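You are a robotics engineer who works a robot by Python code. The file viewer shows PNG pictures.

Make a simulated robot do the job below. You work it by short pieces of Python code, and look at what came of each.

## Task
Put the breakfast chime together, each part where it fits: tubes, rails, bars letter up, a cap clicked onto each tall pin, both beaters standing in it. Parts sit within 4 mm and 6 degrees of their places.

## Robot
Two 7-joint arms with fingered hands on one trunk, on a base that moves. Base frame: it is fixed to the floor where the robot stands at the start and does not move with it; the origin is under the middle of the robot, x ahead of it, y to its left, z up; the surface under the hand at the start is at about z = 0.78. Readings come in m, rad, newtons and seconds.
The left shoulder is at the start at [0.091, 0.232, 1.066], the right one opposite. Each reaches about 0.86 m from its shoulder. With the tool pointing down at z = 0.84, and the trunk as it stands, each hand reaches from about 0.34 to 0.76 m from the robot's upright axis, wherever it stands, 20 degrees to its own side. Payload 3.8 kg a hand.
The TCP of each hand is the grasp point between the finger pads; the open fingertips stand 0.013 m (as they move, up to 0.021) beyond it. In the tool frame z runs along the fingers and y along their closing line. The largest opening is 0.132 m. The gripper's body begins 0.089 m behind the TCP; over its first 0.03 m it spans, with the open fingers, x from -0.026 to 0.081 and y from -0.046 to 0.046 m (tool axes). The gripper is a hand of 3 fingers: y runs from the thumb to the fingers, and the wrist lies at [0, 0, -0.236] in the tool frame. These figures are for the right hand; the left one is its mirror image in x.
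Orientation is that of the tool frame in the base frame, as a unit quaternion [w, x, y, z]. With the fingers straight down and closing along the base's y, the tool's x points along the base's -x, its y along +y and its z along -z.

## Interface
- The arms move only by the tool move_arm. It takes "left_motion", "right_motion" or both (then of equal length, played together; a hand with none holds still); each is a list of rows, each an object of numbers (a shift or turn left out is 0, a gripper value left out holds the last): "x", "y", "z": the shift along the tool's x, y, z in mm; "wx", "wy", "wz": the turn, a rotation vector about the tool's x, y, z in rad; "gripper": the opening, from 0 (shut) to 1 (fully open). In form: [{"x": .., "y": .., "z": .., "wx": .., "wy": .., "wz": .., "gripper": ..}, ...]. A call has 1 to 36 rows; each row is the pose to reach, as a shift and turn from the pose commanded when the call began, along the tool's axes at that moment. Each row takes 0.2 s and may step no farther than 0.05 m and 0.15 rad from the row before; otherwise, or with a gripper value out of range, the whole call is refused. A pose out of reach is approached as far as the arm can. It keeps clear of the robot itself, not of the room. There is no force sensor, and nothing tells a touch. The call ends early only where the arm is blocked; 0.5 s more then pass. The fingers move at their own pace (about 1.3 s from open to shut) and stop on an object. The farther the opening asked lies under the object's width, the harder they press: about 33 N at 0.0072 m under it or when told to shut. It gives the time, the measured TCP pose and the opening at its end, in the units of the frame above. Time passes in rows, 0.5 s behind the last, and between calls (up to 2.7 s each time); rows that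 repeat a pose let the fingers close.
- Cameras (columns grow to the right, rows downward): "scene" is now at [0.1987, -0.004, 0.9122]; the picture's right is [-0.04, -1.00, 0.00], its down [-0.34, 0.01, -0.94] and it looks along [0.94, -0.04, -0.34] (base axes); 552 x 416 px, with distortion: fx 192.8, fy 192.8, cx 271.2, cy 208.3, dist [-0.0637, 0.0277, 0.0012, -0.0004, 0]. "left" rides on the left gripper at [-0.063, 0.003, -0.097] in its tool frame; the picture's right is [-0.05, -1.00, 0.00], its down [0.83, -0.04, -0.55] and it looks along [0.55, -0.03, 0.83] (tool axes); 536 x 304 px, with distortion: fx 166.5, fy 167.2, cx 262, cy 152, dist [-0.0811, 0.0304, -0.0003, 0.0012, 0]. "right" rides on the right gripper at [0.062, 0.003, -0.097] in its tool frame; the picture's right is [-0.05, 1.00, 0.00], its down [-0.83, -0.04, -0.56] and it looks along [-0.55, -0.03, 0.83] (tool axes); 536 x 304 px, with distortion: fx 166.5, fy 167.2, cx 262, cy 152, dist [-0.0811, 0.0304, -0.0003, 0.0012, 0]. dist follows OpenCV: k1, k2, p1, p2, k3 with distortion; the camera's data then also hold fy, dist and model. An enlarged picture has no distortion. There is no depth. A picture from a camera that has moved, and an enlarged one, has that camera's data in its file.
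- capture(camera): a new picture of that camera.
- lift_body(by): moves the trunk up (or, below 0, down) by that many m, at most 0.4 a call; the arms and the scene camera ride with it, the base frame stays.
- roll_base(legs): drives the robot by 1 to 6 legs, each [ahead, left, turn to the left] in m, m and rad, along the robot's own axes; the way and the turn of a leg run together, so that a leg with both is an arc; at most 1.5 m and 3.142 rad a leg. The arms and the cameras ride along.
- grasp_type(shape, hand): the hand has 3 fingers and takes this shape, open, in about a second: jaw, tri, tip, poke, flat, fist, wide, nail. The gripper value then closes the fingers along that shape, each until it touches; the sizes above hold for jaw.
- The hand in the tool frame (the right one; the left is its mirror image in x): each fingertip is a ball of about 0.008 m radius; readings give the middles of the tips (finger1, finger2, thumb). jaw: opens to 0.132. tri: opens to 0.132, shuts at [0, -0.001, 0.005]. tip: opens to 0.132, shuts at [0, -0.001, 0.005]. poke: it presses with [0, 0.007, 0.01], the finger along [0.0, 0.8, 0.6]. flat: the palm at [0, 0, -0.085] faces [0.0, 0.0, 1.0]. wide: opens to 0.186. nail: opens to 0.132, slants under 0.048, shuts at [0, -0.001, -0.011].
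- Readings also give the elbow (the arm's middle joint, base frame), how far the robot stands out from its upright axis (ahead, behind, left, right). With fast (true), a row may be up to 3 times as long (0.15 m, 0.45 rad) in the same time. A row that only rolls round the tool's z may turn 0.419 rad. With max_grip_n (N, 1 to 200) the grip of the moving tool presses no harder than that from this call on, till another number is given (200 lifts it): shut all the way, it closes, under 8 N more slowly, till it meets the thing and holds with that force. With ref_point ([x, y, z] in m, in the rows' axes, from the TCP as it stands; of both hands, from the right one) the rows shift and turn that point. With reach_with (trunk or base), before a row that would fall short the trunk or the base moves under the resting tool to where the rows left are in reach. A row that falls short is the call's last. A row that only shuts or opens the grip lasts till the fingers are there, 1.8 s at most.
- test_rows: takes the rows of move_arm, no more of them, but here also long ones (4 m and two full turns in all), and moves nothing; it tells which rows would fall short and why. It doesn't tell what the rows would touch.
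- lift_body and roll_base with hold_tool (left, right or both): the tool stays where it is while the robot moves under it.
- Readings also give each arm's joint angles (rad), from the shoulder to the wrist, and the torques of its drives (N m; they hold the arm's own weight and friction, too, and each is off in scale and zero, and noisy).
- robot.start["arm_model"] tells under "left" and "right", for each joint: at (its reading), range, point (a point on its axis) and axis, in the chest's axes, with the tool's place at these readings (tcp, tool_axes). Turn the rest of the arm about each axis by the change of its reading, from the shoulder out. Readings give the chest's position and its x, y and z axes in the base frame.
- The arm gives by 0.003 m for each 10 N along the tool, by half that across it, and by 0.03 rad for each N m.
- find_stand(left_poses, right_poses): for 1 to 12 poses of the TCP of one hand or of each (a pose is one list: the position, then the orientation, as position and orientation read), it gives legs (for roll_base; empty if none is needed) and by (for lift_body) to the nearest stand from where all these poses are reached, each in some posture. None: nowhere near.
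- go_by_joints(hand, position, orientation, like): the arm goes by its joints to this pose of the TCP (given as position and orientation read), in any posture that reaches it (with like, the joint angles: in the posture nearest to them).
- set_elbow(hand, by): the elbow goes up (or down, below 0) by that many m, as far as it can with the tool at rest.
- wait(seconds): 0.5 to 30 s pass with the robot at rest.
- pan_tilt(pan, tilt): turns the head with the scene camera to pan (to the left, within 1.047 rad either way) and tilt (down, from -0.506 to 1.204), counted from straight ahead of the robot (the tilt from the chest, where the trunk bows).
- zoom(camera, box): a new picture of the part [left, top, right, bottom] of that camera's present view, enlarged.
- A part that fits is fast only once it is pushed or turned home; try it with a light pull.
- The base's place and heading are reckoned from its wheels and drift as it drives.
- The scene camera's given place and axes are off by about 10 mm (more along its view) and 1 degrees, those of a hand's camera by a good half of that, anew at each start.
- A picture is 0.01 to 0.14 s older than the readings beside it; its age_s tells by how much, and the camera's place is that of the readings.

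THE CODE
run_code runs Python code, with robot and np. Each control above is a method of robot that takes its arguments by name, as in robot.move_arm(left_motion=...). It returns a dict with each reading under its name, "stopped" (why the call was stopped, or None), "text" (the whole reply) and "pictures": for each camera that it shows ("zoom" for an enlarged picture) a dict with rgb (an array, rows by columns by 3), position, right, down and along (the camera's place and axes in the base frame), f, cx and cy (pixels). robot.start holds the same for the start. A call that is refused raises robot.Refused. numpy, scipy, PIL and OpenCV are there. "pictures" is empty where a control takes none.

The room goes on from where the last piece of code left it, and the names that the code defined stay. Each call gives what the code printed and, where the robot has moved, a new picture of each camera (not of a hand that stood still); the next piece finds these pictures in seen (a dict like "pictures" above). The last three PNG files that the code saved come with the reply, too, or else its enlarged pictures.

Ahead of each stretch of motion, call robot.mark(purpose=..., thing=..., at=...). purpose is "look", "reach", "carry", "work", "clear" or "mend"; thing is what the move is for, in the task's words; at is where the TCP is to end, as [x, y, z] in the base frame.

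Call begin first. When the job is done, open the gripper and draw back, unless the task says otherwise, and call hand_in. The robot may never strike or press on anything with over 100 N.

Request:
begin()

```text
The code runs in /workdir/runs/start0.
clock: 0.0
left_position: [0.4385, 0.0353, 1.1474]
left_orientation: [0.0, 0.0, 1.0, 0.0]
left_opening: 0.1318
left_shape: jaw
left_fingertips: [[-0.0116, 0.0741, 0.0047], [0.0117, 0.0745, 0.0049], [0.0001, -0.0754, 0.004]]
left_joint angles: [2.588, 0.817, -1.154, 1.41, -1.037, 2.011, -0.222]
left_joint torques: [11.03, 2.63, 7.39, 0.06, -0.05, 0.04, 0.01]
left_elbow: [0.3542, 0.2878, 1.2429]
right_position: [0.3145, -0.3067, 1.0297]
right_orientation: [0.0, 0.0, 1.0, 0.0]
right_opening: 0.1321
right_shape: jaw
right_fingertips: [[0.0124, 0.0747, 0.0049], [-0.0124, 0.0736, 0.0047], [0.0001, -0.0748, 0.0042]]
right_joint angles: [0.613, 1.979, 0.578, 2.192, 2.279, -1.833, -0.585]
right_joint torques: [4.1, 10.0, 4.45, -2.97, 0.01, 0.04, 0.02]
right_elbow: [0.1429, -0.5298, 1.1718]
trunk travel left (down, up): [-0.35, 0.132]
robot x, y, heading: [0.0011, 0.0046, -0.008]
stands out: [0.525, 0.28, 0.358, 0.603]
chest position: [0.0453, -0.0008, 1.0499]
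chest axes: [[0.874, 0.0, -0.4859], [0.0, 1.0, 0.0], [0.4859, 0.0, 0.874]]
head pan, tilt: [-0.038, 0.344]
at 0 s; pictures: scene, right, left
```

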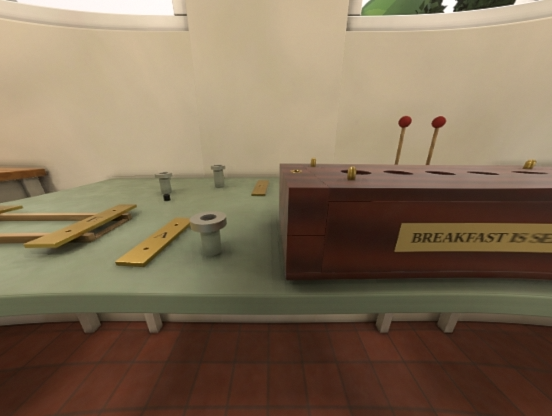

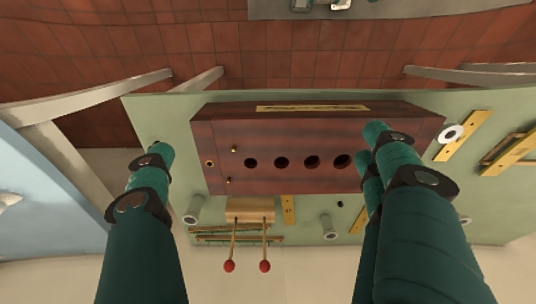

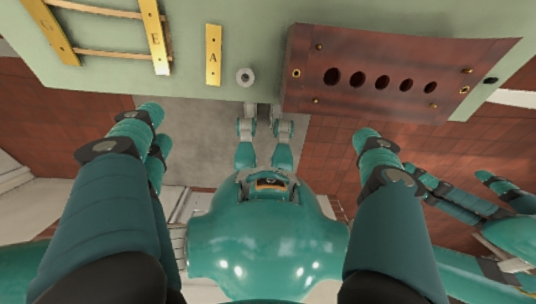

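```python
import numpy as np, cv2, json
from PIL import Image
print(robot.start.keys())
print(robot.start['arm_model'])
for k,v in robot.start['pictures'].items():
    print(k,{a:(b if a!='rgb' else b.shape) for a,b in v.items()})
def save(p,name,scale=1):
    im=Image.fromarray(p['rgb'].astype(np.uint8))
    if scale!=1: im=im.resize((int(im.width*scale),int(im.height*scale)),Image.LANCZOS)
    im.save(name)
z=robot.zoom(camera='scene',box=[0,130,276,300])
print(z.keys()); print({a:(b if a!='rgb' else b.shape) for a,b in z['pictures']['zoom'].items()})
z=robot.zoom(camera='scene',box=[276,100,552,300])
z=robot.zoom(camera='right',box=[150,80,390,290])
```

```text
dict_keys(['stopped', 'text', 'clock', 'left_position', 'left_orientation', 'left_opening', 'left_shape', 'left_fingertips', 'left_joint angles', 'left_joint torques', 'left_elbow', 'right_position', 'right_orientation', 'right_opening', 'right_shape', 'right_fingertips', 'right_joint angles', 'right_joint torques', 'right_elbow', 'trunk travel left (down, up)', 'robot x, y, heading', 'stands out', 'chest position', 'chest axes', 'head pan, tilt', 'pictures', 'arm_model'])
{'left': {'at': [2.58832, 0.81751, -1.15349, 1.40935, -1.03655, 2.00992, -0.22166], 'range': [[-1.15192, 2.96706], [-0.40143, 2.56563], [-2.56563, 2.56563], [0.03491, 2.51327], [-2.86234, 2.86234], [-2.00713, 2.00713], [-3.00197, 3.00197]], 'point': [[0.02, 0.1739, 0.0], [0.0307, 0.2317, 0.0361], [0.0749, 0.2563, 0.1185], [0.1748, 0.286, 0.3209], [0.1855, 0.2138, 0.3888], [0.1789, 0.0352, 0.4837], [0.2057, 0.0351, 0.4357]], 'axis': [[0.0, -0.9553, -0.2955], [-0.8508, -0.1553, 0.502], [-0.4566, -0.254, -0.8526], [0.8832, -0.245, -0.4], [0.0325, 0.8827, -0.4689], [0.8524, 0.2205, 0.4741], [-0.4862, 0.0005, 0.8739]], 'slides': [False, False, False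, False, False, False, False], 'tcp': [0.2938, 0.035, 0.2772], 'tool_axes': [[-0.8739, -0.0007, -0.4862], [-0.0004, 1.0, -0.0008], [0.4862, -0.0005, -0.8739]]}, 'right': {'at': [0.61244, 1.97833, 0.57683, 2.19213, 2.27853, -1.83242, -0.58451], 'range': [[-1.15192, 2.96706], [-0.40143, 2.56563], [-2.56563, 2.56563], [0.03491, 2.51327], [-2.86234, 2.86234], [-2.00713, 2.00713], [-3.00197, 3.00197]], 'point': [[0.02, -0.1739, 0.0], [0.0317, -0.2418, 0.0035], [0.0258, -0.3312, 0.0401], [0.0229, -0.5299, 0.151], [0.0603, -0.4698, 0.2212], [0.1291, -0.3067, 0.3193], [0.1558, -0.3067, 0.2712]], 'axis': [[0.0, -0.9553, 0.2955], [-0.8183, -0.1699, -0.5491], [-0.0617, -0.9239, 0.3777], [-0.9253, 0.1948, 0.3254], [0.3402, 0.8057, 0.485], [0.7289, -0.5517, 0.4053], [0.4859, 0.0, -0.874]], 'slides': [False, False, False, False, False, False, False], 'tcp': [0.2439, -0.3067, 0.1127], 'tool_axes': [[-0.874, 0.0, -0.4859], [0.0, 1.0, 0.0], [0.4859, 0.0, -0.874]]}}
scene {'position': array([ 0.1987, -0.004 ,  0.9122]), 'right': array([-0.0375, -0.9993,  0.    ]), 'down': array([-0.3363,  0.0126, -0.9417]), 'along': array([ 0.941 , -0.0353, -0.3366]), 'f': 192.8, 'cx': 271.2, 'cy': 208.3, 'fy': 192.8, 'dist': array([-0.0637,  0.0277,  0.0012, -0.0004,  0.    ]), 'model': 'radial', 'age_s': 0.123, 'rgb': (416, 552, 3)}
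right {'position': array([ 0.2533, -0.3039,  1.1256]), 'right': array([5.220e-02, 9.986e-01, 1.000e-04]), 'down': array([ 0.8308, -0.0434,  0.5549]), 'along': array([ 0.5541, -0.0289, -0.8319]), 'f': 166.5, 'cx': 262.0, 'cy': 152.0, 'fy': 167.2, 'dist': array([-0.0811,  0.0304, -0.0003,  0.0012,  0.    ]), 'model': 'radial', 'age_s': 0.106, 'rgb': (304, 536, 3)}
left {'position': array([0.5007, 0.0399, 1.2461]), 'right': array([ 5.370e-02, -9.985e-01, -3.000e-04]), 'down': array([-0.8309, -0.0449,  0.5546]), 'along': array([-0.5538, -0.0295, -0.8321]), 'f': 166.5, 'cx': 262.0, 'cy': 152.0, 'fy': 167.2, 'dist': array([-0.0811,  0.0304, -0.0003,  0.0012,  0.    ]), 'model': 'radial', 'age_s': 0.129, 'rgb': (304, 536, 3)}
dict_keys(['stopped', 'text', '1.97 times; it has an f, cx and cy of its own', 'pictures'])
{'position': array([ 0.1987, -0.004 ,  0.9122]), 'right': array([-0.0375, -0.9993,  0.    ]), 'down': array([-0.3363,  0.0126, -0.9417]), 'along': array([ 0.941 , -0.0353, -0.3366]), 'f': 380.5, 'cx': 542.4, 'cy': 195.2, 'age_s': 0.123, 'rgb': (417, 552, 3)}
at 0 s; pictures: 002_zoom.png, 003_zoom.png, 004_zoom.png
```

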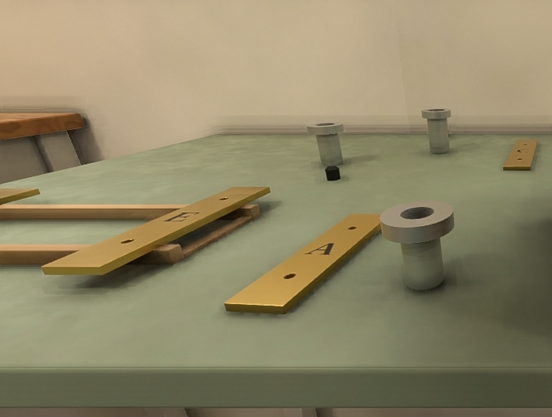

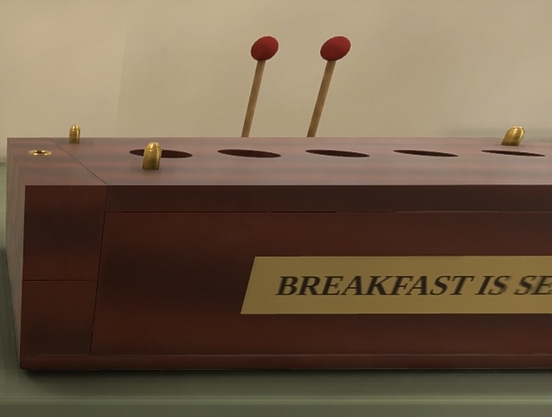

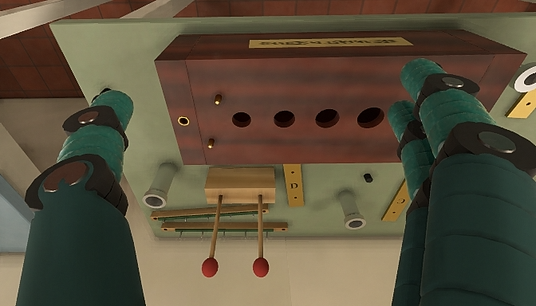

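```python
Z={}
def zoom(cam,box,name=None,scale=2):
    z=robot.zoom(camera=cam,box=box)['pictures']['zoom']
    if name:
        Z[name]=z
        save(z,name+'.png',scale)
    return z
zoom('left',[0,0,268,152],'l0a')
zoom('left',[268,0,536,152],'l0b')
zoom('right',[170,180,350,290],'r0a')
```

```text
at 0 s; pictures: l0a.png, l0b.png, r0a.png
```

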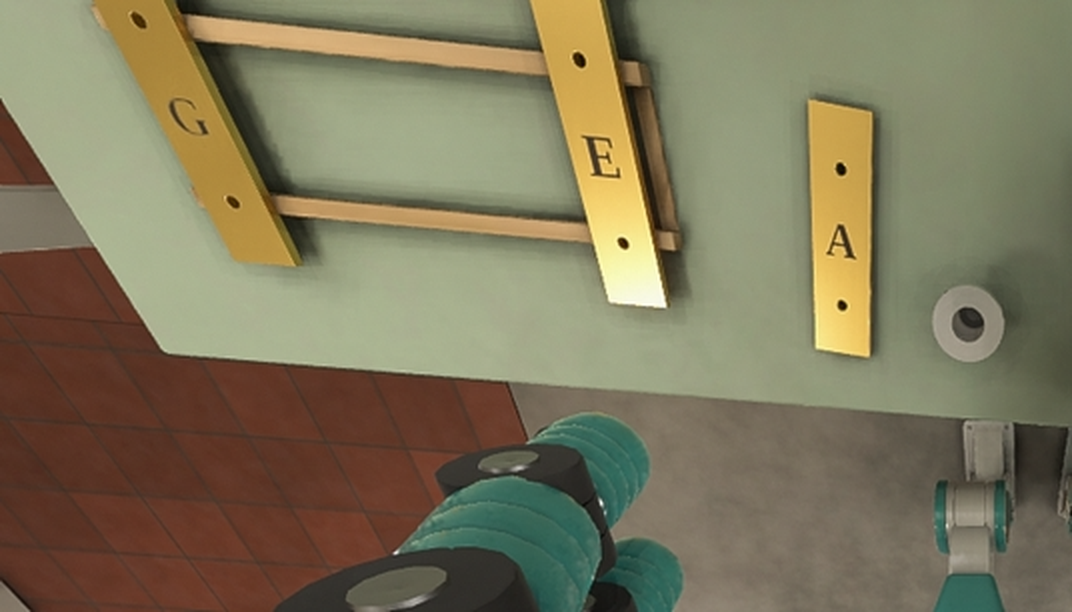

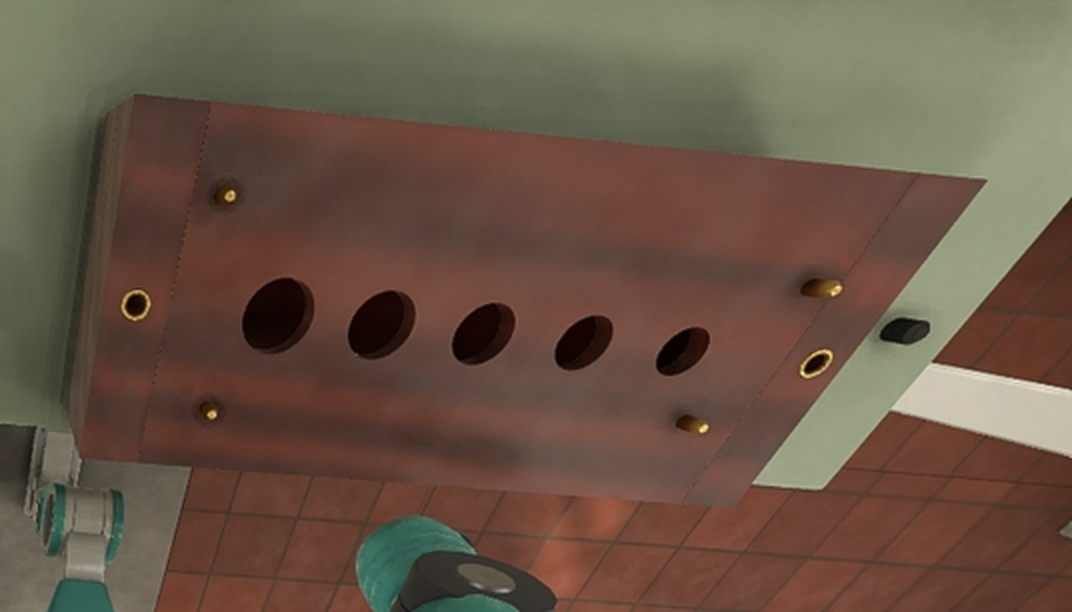

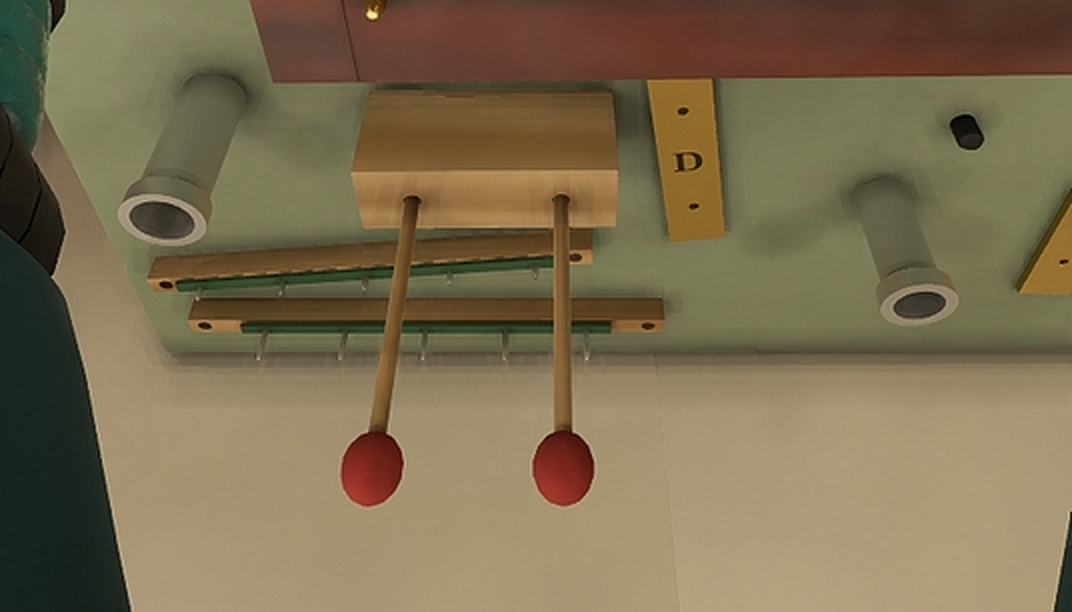

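```python
zoom('right',[400,90,536,240],'r0b')
zoom('right',[300,170,420,260],'r0c')
zoom('right',[110,80,270,200],'r0d')
```

```text
at 0 s; pictures: r0b.png, r0c.png, r0d.png
```

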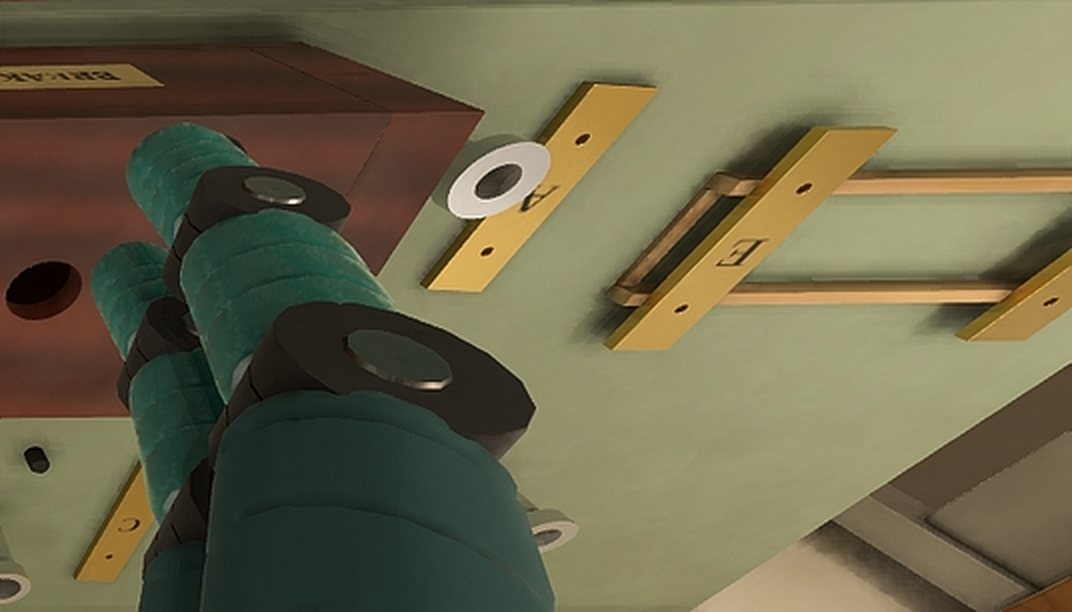

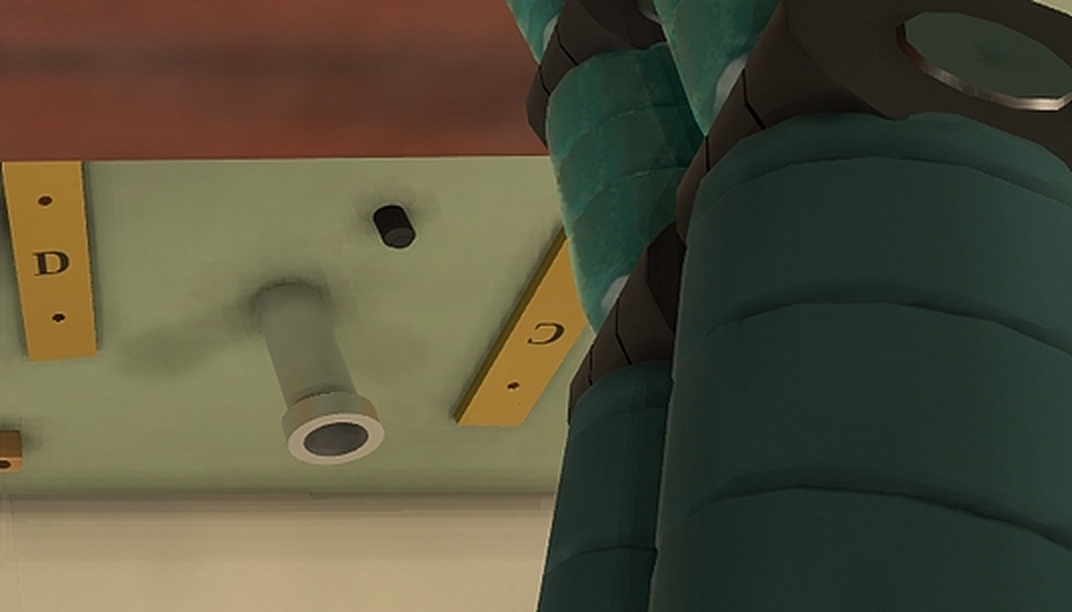

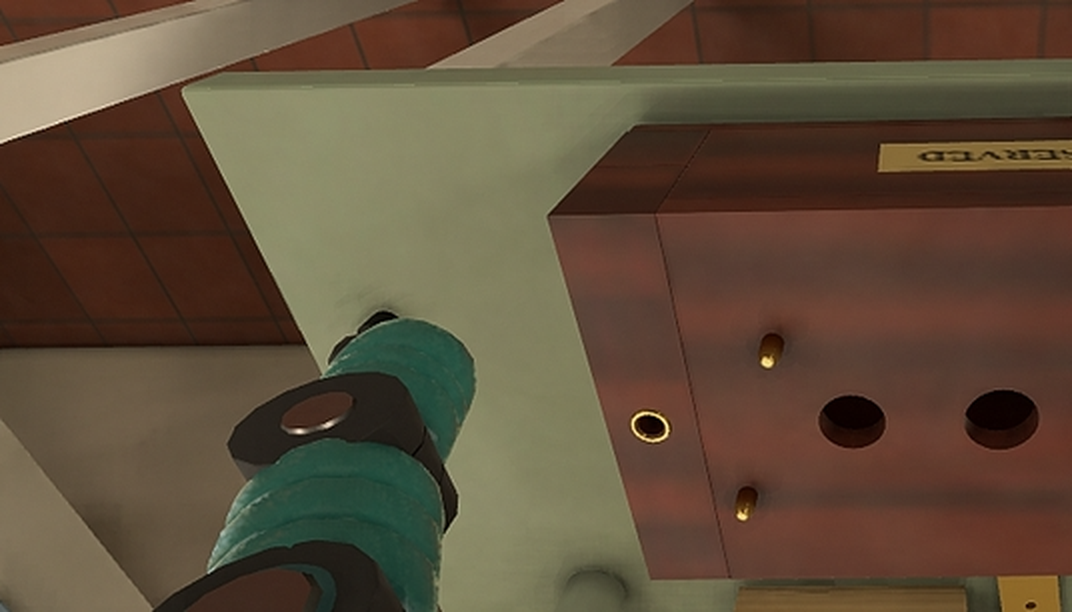

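```python
zoom('scene',[0,170,140,270],'s0a')
zoom('scene',[140,150,280,270],'s0b')
zoom('right',[180,220,290,255],'r0e')
```

```text
at 0 s; pictures: s0a.png, s0b.png, r0e.png
```

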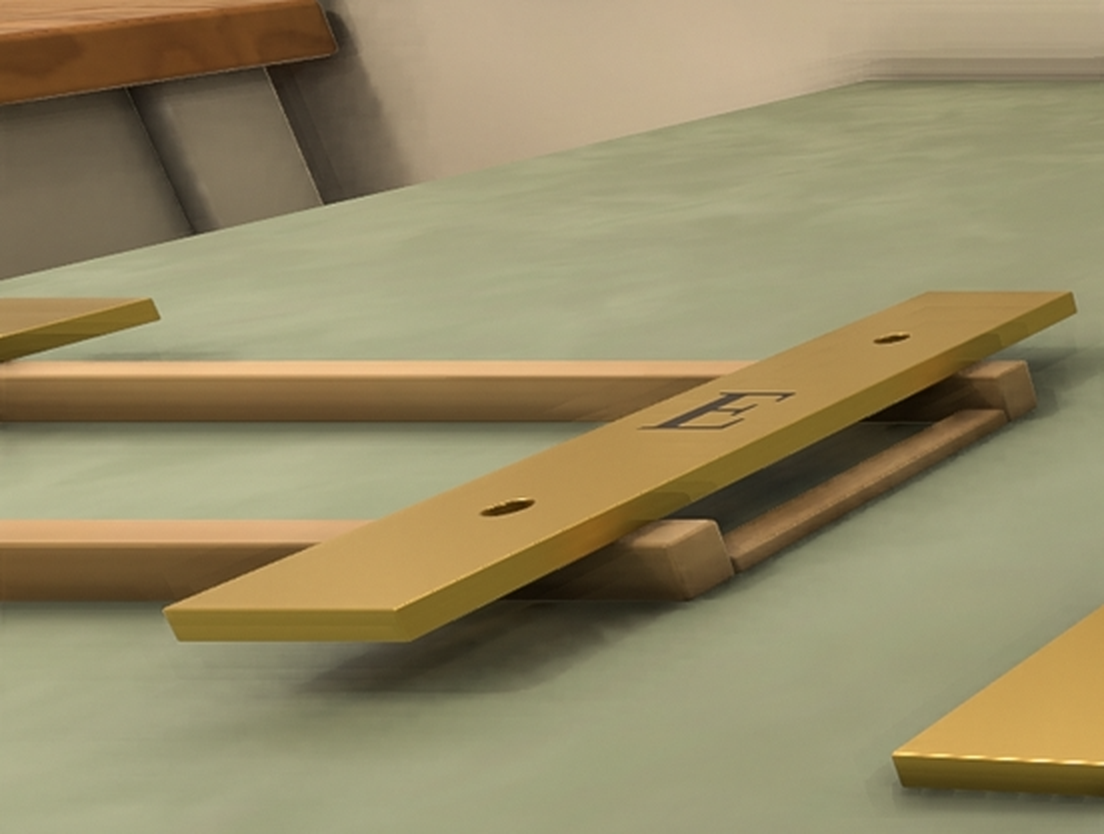

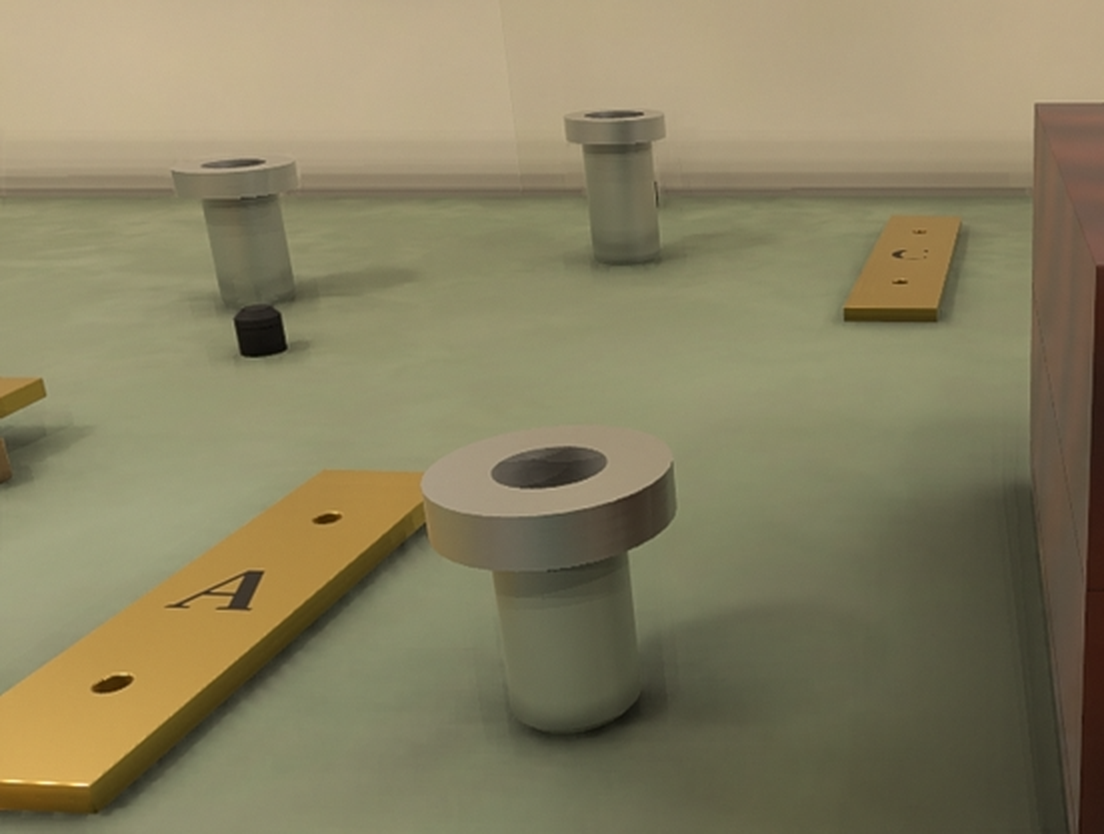

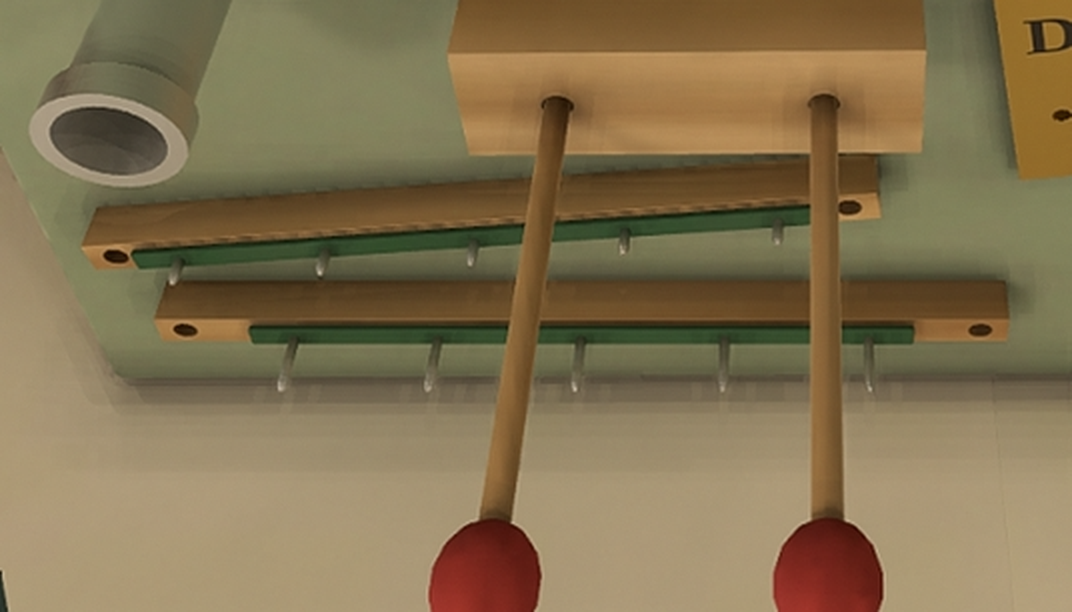

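```python
from scipy.spatial.transform import Rotation as Rot
from scipy.optimize import least_squares
np.set_printoptions(precision=4,suppress=True,linewidth=160)
def camR(p): return np.array([p['right'],p['down'],p['along']]).T
def norm_xy(p,uv):
    uv=np.array(uv,float)
    fy=p.get('fy',p['f'])
    K=np.array([[p['f'],0,p['cx']],[0,fy,p['cy']],[0,0,1]])
    d=np.array(p['dist'],float) if 'dist' in p else np.zeros(5)
    o=cv2.undistortPointsIter(uv.reshape(1,1,2),K,d,None,None,(cv2.TERM_CRITERIA_COUNT|cv2.TERM_CRITERIA_EPS,100,1e-10))
    return o.ravel()
def ray(p,uv):
    x,y=norm_xy(p,uv); d=camR(p)@np.array([x,y,1.]); return np.array(p['position']),d/np.linalg.norm(d)
def onz(p,uv,z):
    o,d=ray(p,uv); return o+d*(z-o[2])/d[2]
def proj(p,X):
    X=np.atleast_2d(X); c=(X-p['position'])@camR(p)
    fy=p.get('fy',p['f'])
    K=np.array([[p['f'],0,p['cx']],[0,fy,p['cy']],[0,0,1]])
    d=np.array(p['dist'],float) if 'dist' in p else np.zeros(5)
    return cv2.projectPoints(c.astype(float),np.zeros(3),np.zeros(3),K,d)[0].reshape(-1,2)
def tri(*obs):
    A=np.zeros((3,3));b=np.zeros(3);rs=[]
    for p,uv in obs:
        o,d=ray(p,uv); M=np.eye(3)-np.outer(d,d);A+=M;b+=M@o;rs.append((o,d))
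    X=np.linalg.solve(A,b)
    return X,[round(float(np.linalg.norm(np.cross(X-o,d))*1000),1) for o,d in rs]
def h(u,v,s=2): return ((u+.5)/s-.5,(v+.5)/s-.5)
for k in Z: print(k,Z[k]['f'],Z[k]['cx'],Z[k]['cy'],Z[k]['rgb'].shape)
print('hole5',tri((Z['l0b'],h(683,351)),(Z['r0d'],h(852,421))))
print('hole4',tri((Z['l0b'],h(584,342)),(Z['r0d'],h(1002,420))))
print('sockR',tri((Z['l0b'],h(816,363)),(Z['r0d'],h(650,426))))
print('cornerNR',tri((Z['l0b'],h(737,505)),(Z['r0d'],h(549,215))))
print('cornerFR',tri((Z['l0b'],h(986,180)),(Z['r0d'],h(650,579))))
print('A holes',tri((Z['l0a'],h(841,305)),(Z['r0b'],h(583,139)),(Z['s0b'],h(112,683))),tri((Z['l0a'],h(841,169)),(Z['r0b'],h(487,252)),(Z['s0b'],h(327,518))))
print('E holes',tri((Z['l0a'],h(623,243)),(Z['r0b'],h(804,188)),(Z['s0a'],h(507,507))),tri((Z['l0a'],h(579,60)),(Z['r0b'],h(682,309)),(Z['s0a'],h(891,338))))
print('tubeA',tri((Z['l0a'],h(968,323)),(Z['r0b'],h(498,181)),(Z['s0b'],h(549,467))))
print('C',tri((Z['r0c'],h(513,385)),(Z['s0b'],h(919,232))))
```

```text
l0a 318.8 516.5 305.9 (306, 536, 3)
l0b 320.6 0.1 305.9 (306, 536, 3)
r0a 434.5 274.4 -73.2 (306, 536, 3)
r0b 324.9 -137.8 126.0 (306, 536, 3)
r0c 534.1 -59.8 -57.8 (306, 536, 3)
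r0d 403.2 453.1 183.6 (306, 536, 3)
s0a 757.6 1079.9 162.2 (417, 552, 3)
s0b 651.7 489.0 203.1 (417, 552, 3)
r0e 779.6 401.3 -258.6 (306, 536, 3)
hole5 (array([ 0.4449, -0.3358,  0.8749]), [0.7, 0.7])
hole4 (array([ 0.4465, -0.2775,  0.8766]), [1.1, 1.1])
sockR (array([ 0.4431, -0.415 ,  0.8741]), [0.0, 0.0])
cornerNR (array([ 0.3566, -0.4318,  0.8706]), [2.0, 2.0])
cornerFR (array([ 0.5285, -0.4341,  0.8743]), [1.0, 1.0])
A holes (array([0.4281, 0.1635, 0.7811]), [1.0, 8.1, 8.5]) (array([0.5031, 0.1542, 0.7822]), [1.3, 7.8, 8.8])
E holes (array([0.4586, 0.2914, 0.7939]), [0.7, 7.5, 6.9]) (array([0.5449, 0.2874, 0.7951]), [0.5, 7.4, 7.7])
tubeA (array([0.428 , 0.0747, 0.8251]), [2.4, 8.1, 8.9])
C (array([0.8168, 0.0058, 0.7873]), [8.0, 8.0])
at 0 s; pictures: none, as the robot has not moved
```

```python
T=0.777; B=0.874
def P(n,u,v,z): return onz(Z[n],h(u,v),z)
for nm,uv in dict(sockL=(135,304),h1=(278,316),h2=(381,324),h3=(484,333),h4=(584,342),h5=(683,351),sockR=(816,363),pegFL=(225,195),pegNL=(209,410),pegFR=(810,288),pegNR=(685,423),cFL=(135,95),cNL=(80,458),cFR=(986,180),cNR=(737,505)).items(): print(nm,P('l0b',*uv,B))
print('capR',P('l0b',892,333,T),P('r0d',380,320,T))
print('tube far right base',P('r0a',215,95,T),'tube mid base',P('r0a',883,195,T),'cap',P('r0a',965,125,T))
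print('D',P('r0a',683,111,T+.005),P('r0a',694,206,T+.005),P('r0a',672,241,T+.005),P('r0a',724,237,T+.005))
print('C',P('r0c',513,385,T+.005),P('r0c',460,422,T+.005),P('r0c',520,425,T+.005))
print('stand',P('r0a',369,92,T),P('r0a',612,92,T))
print('rail1 base',P('r0e',97,208,T),P('r0e',877,156,T))
print('rail2 base',P('r0e',166,283,T),P('r0e',1006,282,T))
for zz in (0.79,0.795,0.8):
    print(zz,'rail1 holes',P('r0e',116,256,zz),P('r0e',849,207,zz),'rail2',P('r0e',185,329,zz),P('r0e',980,329,zz))
print('table far',P('r0e',125,378,T),P('r0e',1000,380,T),'near',P('r0d',185,90,T),P('r0d',1000,85,T),P('l0a',162,352,T))
print('G',P('l0a',233,202,.793),P('l0a',139,19,.793))
print('scene tubes',P('s0b',257,298,T+.012),P('s0b',626,255,T+.012),P('s0b',262,348,T+.012),P('s0b',573,705,T+.012),P('s0b',573,705,T))
print('beaters',tri((Z['r0a'],h(372,468)),(robot.start['pictures']['scene'],(438.5,122.5))),tri((Z['r0a'],h(563,468)),(robot.start['pictures']['scene'],(404.5,122))))
```

```text
sockL [ 0.4523 -0.0336  0.874 ]
h1 [ 0.4506 -0.1107  0.874 ]
h2 [ 0.4497 -0.167   0.874 ]
h3 [ 0.4482 -0.2243  0.874 ]
h4 [ 0.4467 -0.2808  0.874 ]
h5 [ 0.4451 -0.3376  0.874 ]
sockR [ 0.443  -0.4151  0.874 ]
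pegFL [ 0.5025 -0.0691  0.874 ]
pegNL [ 0.3994 -0.0856  0.874 ]
pegFR [ 0.4787 -0.3837  0.874 ]
pegNR [ 0.4069 -0.3642  0.874 ]
cFL [ 0.5379 -0.019   0.874 ]
cNL [ 0.3669 -0.0149  0.874 ]
cFR [ 0.5281 -0.4331  0.874 ]
cNR [ 0.3587 -0.4301  0.874 ]
capR [ 0.4495 -0.5706  0.777 ] [ 0.4431 -0.5774  0.777 ]
tube far right base [ 0.6462 -0.5224  0.777 ] tube mid base [ 0.7642 -0.1123  0.777 ] cap [ 0.6967 -0.0736  0.777 ]
D [ 0.6689 -0.2463  0.782 ] [ 0.7622 -0.2361  0.782 ] [ 0.8005 -0.2494  0.782 ] [ 0.7977 -0.2146  0.782 ]
C [0.8383 0.0215 0.782 ] [0.8749 0.001  0.782 ] [0.8799 0.0368 0.782 ]
stand [ 0.6484 -0.431   0.777 ] [ 0.6559 -0.2879  0.777 ]
rail1 base [ 0.8099 -0.6083  0.777 ] [ 0.7917 -0.3041  0.777 ]
rail2 base [ 0.864  -0.5964  0.777 ] [ 0.8812 -0.2537  0.777 ]
0.79 rail1 holes [ 0.8214 -0.5994  0.79  ] [ 0.8033 -0.3154  0.79  ] rail2 [ 0.8753 -0.5873  0.79  ] [ 0.8921 -0.2654  0.79  ]
0.795 rail1 holes [ 0.8129 -0.595   0.795 ] [ 0.7951 -0.3152  0.795 ] rail2 [ 0.866 -0.583  0.795] [ 0.8826 -0.266   0.795 ]
0.8 rail1 holes [ 0.8045 -0.5906  0.8   ] [ 0.7869 -0.315   0.8   ] rail2 [ 0.8567 -0.5788  0.8   ] [ 0.8731 -0.2666  0.8   ]
table far [ 0.9376 -0.6352  0.777 ] [ 0.9593 -0.2548  0.777 ] near [ 0.3287 -0.6132  0.777 ] [ 0.3446 -0.2693  0.777 ] [0.373 0.64  0.777]
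G [0.4677 0.5175 0.793 ] [0.5491 0.515  0.793 ]
scene tubes [0.6712 0.2427 0.789 ] [0.7362 0.1227 0.789 ] [0.6077 0.211  0.789 ] [0.3941 0.0581 0.789 ] [0.4131 0.0642 0.777 ]
beaters (array([ 0.6571, -0.4032,  0.9611]), [8.2, 8.2]) (array([ 0.6606, -0.3241,  0.9615]), [8.1, 8.1])
at 0 s; pictures: none, as the robot has not moved
```

```python
zoom('left',[160,80,380,304],'l0c')
zoom('right',[200,0,536,110],'r0f')
def quat(R):
    q=Rot.from_matrix(R).as_quat(); return [float(q[3]),float(q[0]),float(q[1]),float(q[2])]
def qR(q): return Rot.from_quat([q[1],q[2],q[3],q[0]]).as_matrix()
R0=qR([0,0,1,0])
def Rdown(yaw_deg,tilt=None):
    R=Rot.from_euler('z',yaw_deg,degrees=True).as_matrix()@R0
    return R
def pose(p,R): return [float(v) for v in p]+quat(R)
for nm,hand,p,yaw in [('rail2','right',[0.875,-0.425,0.79],90),('rail2','right',[0.875,-0.425,0.79],-90),('rail1','right',[0.8,-0.455,0.79],90),('C','left',[0.79,0.01,0.785],0),('C','right',[0.79,0.01,0.785],0),('tc','left',[0.75,0.12,0.83],0),('td','right',[0.764,-0.112,0.84],0),('te','right',[0.646,-0.522,0.84],0),('h5 left','left',[0.445,-0.337,0.88],0),('G','left',[0.51,0.516,0.79],0),('cap','left',[0.9,0.14,0.785],0)]:
    r=robot.find_stand(**{hand+'_poses':[pose(p,Rdown(yaw))]})
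    print(nm,hand,yaw,r['text'])
```

```text
rail2 right 90 legs: [[0.225, -0.225, 0.0], [0.0, 0.0, 0.524]]
by: 0.1
rail2 right -90 legs: [[0.225, -0.225, 0.0], [0.0, 0.0, 0.524]]
by: 0.1
rail1 right 90 legs: [[0.15, -0.15, 0.0], [0.0, 0.0, 0.524]]
by: 0.0
C left 0 legs: [[0.15, -0.15, 0.0], [0.0, 0.0, -0.262]]
by: 0.0
C right 0 legs: [[0.225, 0.15, 0.0]]
by: 0.0
tc left 0 legs: [[0.15, -0.075, 0.0]]
by: -0.1
td right 0 legs: [[0.15, 0.0, 0.0], [0.0, 0.0, 0.262]]
by: 0.0
te right 0 legs: [[0.15, -0.075, 0.0]]
by: 0.0
h5 left left 0 legs: [[0.15, -0.15, 0.0]]
by: 0.0
G left 0 legs: []
by: -0.1
cap left 0 legs: [[0.225, 0.15, 0.0], [0.0, 0.0, -0.524]]
by: 0.0
at 0 s; pictures: scene, l0c.png, r0f.png
```

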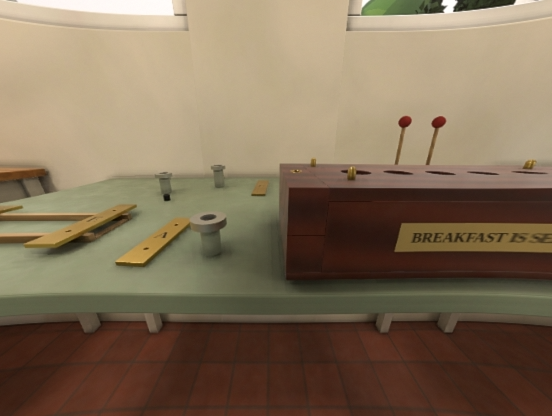

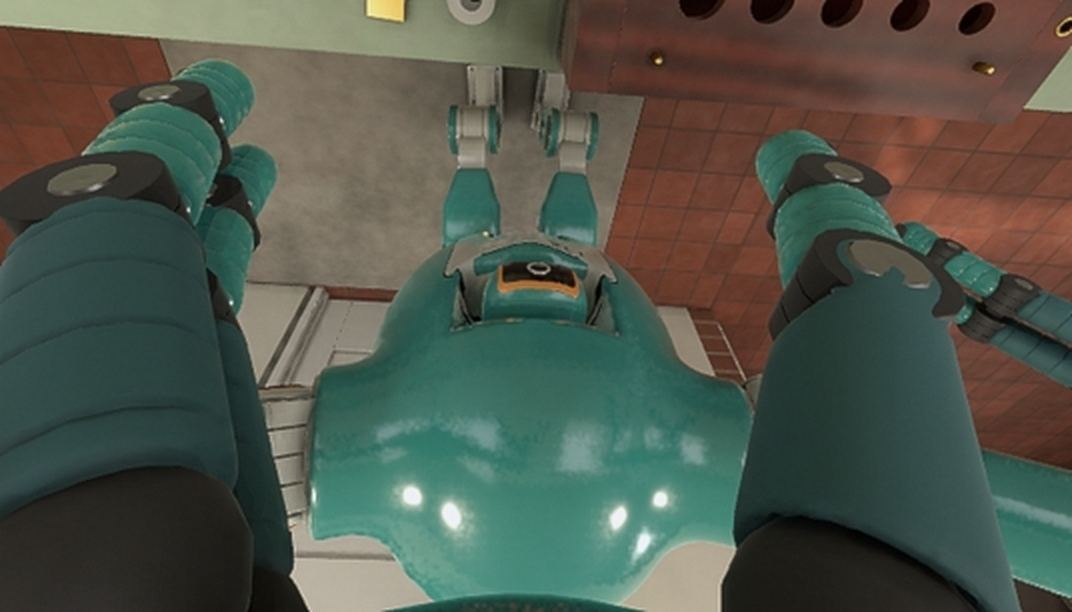

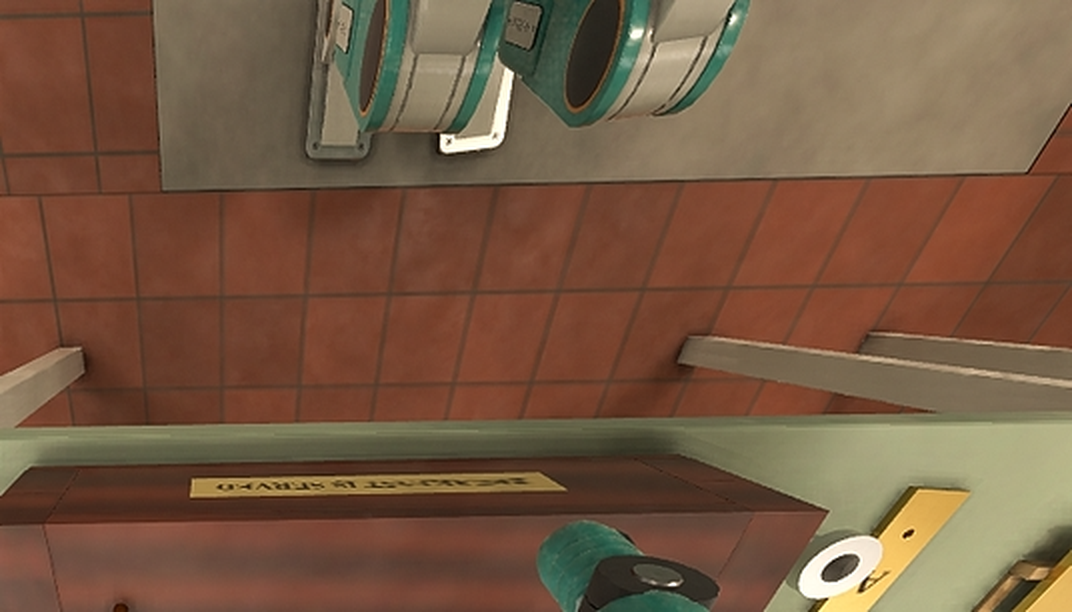

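```python
S=robot.start
last=dict(S)
print({k:S[k] for k in ['left_position','left_orientation','right_position','right_orientation','chest position','chest axes','robot x, y, heading']})
def cur(hand): return np.array(last[hand+'_position'],float),qR(last[hand+'_orientation'])
def relrow(p0,Rr0,p,R,g=None):
    d=Rr0.T@(np.array(p)-p0)*1000; w=Rot.from_matrix(Rr0.T@R).as_rotvec()
    r=dict(x=float(d[0]),y=float(d[1]),z=float(d[2]),wx=float(w[0]),wy=float(w[1]),wz=float(w[2]))
    if g is not None: r['gripper']=float(g)
    return r
def test(hand,poses):
    p0,Rr0=cur(hand)
    return robot.test_rows(**{hand+'_motion':[relrow(p0,Rr0,p,R) for p,R in poses]})['text']
for x in (0.68,0.72,0.76,0.80,0.86):
    print(x,test('left',[([x,0.232,0.80],Rdown(0))]))
AM=S['arm_model']
def fk(hand,q,full=False):
    m=AM[hand]; R=np.eye(3); t=np.zeros(3); pts=[]
    for i in range(7):
        a=np.array(m['axis'][i]);a=a/np.linalg.norm(a);p=np.array(m['point'][i])
        pts.append(R@p+t)
        Ri=Rot.from_rotvec(a*(q[i]-m['at'][i])).as_matrix()
        t=t+R@(p-Ri@p); R=R@Ri
    Rt=Rot.from_matrix(np.array(m['tool_axes']).T).as_matrix()
    if full: return R@np.array(m['tcp'])+t,R@Rt,pts
    return R@np.array(m['tcp'])+t,R@Rt
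def chest(r=None):
    r=r or last
    return np.array(r['chest position']),Rot.from_matrix(np.array(r['chest axes']).T).as_matrix()
for hd in ('left','right'):
    p,R=fk(hd,S[hd+'_joint angles']); cp,cR=chest(); print(cp+cR@p,cR@R)
```

```text
{'left_position': [0.4385, 0.0353, 1.1474], 'left_orientation': [0.0, 0.0, 1.0, 0.0], 'right_position': [0.3145, -0.3067, 1.0297], 'right_orientation': [0.0, 0.0, 1.0, 0.0], 'chest position': [0.0453, -0.0008, 1.0499], 'chest axes': [[0.874, 0.0, -0.4859], [0.0, 1.0, 0.0], [0.4859, 0.0, 0.874]], 'robot x, y, heading': [0.0011, 0.0046, -0.008]}
0.68 every row is in reach
left fingertips at the last pose, as now bent (base frame): [[0.692, 0.306, 0.796], [0.668, 0.306, 0.796], [0.68, 0.157, 0.797]]
0.72 left hand would fall short: row 1 (row 1: the arm is stretched; short by 0.005 m and 0.0 rad; the last pose is in reach with the trunk moved by -0.05 m; with reach_with the robot looks for a place from which the rows are in reach)
left fingertips at the last pose, as now bent (base frame): [[0.732, 0.306, 0.796], [0.708, 0.306, 0.796], [0.72, 0.157, 0.797]]
0.76 left hand would fall short: row 1 (row 1: the arm is stretched; short by 0.07 m and 0.0 rad; no clear posture reaches the last pose from here; it does with the base 0.1 m ahead and 0.0 to the left; it does with the tool turned by [0.0, -0.524, 0.0] rad about the base axes; with reach_with the robot looks for a place from which the rows are in reach)
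left fingertips at the last pose, as now bent (base frame): [[0.772, 0.306, 0.796], [0.748, 0.306, 0.796], [0.76, 0.157, 0.797]]
0.8 left hand would fall short: row 1 (row 1: the arm is stretched; short by 0.132 m and 0.0 rad; no clear posture reaches the last pose from here; it does with the base 0.2 m ahead and 0.0 to the left; with reach_with the robot looks for a place from which the rows are in reach)
left fingertips at the last pose, as now bent (base frame): [[0.812, 0.306, 0.796], [0.788, 0.306, 0.796], [0.8, 0.157, 0.797]]
0.86 left hand would fall short: row 1 (row 1: the arm is stretched; short by 0.216 m and 0.0 rad; no clear posture reaches the last pose from here; it does with the base 0.2 m ahead and 0.0 to the left; with reach_with the robot looks for a place from which the rows are in reach)
left fingertips at the last pose, as now bent (base frame): [[0.872, 0.306, 0.796], [0.848, 0.306, 0.796], [0.86, 0.157, 0.797]]
[0.4367 0.0344 1.149 ] [[-1.      0.      0.0001]
 [ 0.      1.      0.0017]
 [-0.0001  0.0017 -1.    ]]
[ 0.3131 -0.3074  1.0304] [[-1.     -0.001   0.0011]
 [-0.001   1.     -0.0006]
 [-0.0011 -0.0006 -1.    ]]
at 0 s; pictures: scene
```

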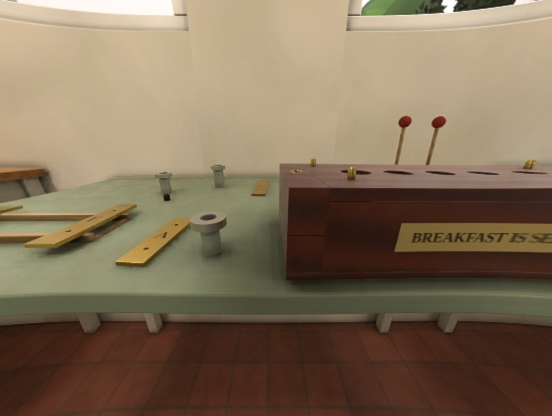

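```python
from PIL import ImageDraw
def tips(hand,r=None):
    r=r or last
    p=np.array(r[hand+'_position']);R=qR(r[hand+'_orientation'])
    return np.array(r[hand+'_fingertips'])@R.T+p
def draw(p,name,pts=(),balls=(),lines=(),scale=2):
    im=Image.fromarray(p['rgb'].astype(np.uint8)).resize((p['rgb'].shape[1]*scale,p['rgb'].shape[0]*scale),Image.LANCZOS)
    d=ImageDraw.Draw(im)
    f=lambda X:(proj(p,X)+.5)*scale-.5
    for X in pts:
        u,v=f(X)[0]; d.line([u-5,v,u+5,v],fill=(255,0,255));d.line([u,v-5,u,v+5],fill=(255,0,255))
    for X,r in balls:
        a=X-p['position'];a/=np.linalg.norm(a);e1=np.cross(a,[0.1,0.2,1]);e1/=np.linalg.norm(e1);e2=np.cross(a,e1)
        t=np.linspace(0,2*np.pi,40)[:,None]
        d.line([tuple(x) for x in f(X+r*(np.cos(t)*e1+np.sin(t)*e2))],fill=(255,255,0))
    for L in lines:
        d.line([tuple(x) for x in f(np.array(L))],fill=(0,255,255))
    im.save(name)
a=zoom('right',[110,110,210,210]);draw(a,'a.png',balls=[(t,.008) for t in tips('right')])
b=zoom('right',[330,105,430,205]);draw(b,'b.png',balls=[(t,.008) for t in tips('right')])
draw(S['pictures']['left'],'c.png',balls=[(t,.008) for t in tips('left')])
```

```text
at 0 s; pictures: a.png, b.png, c.png
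```

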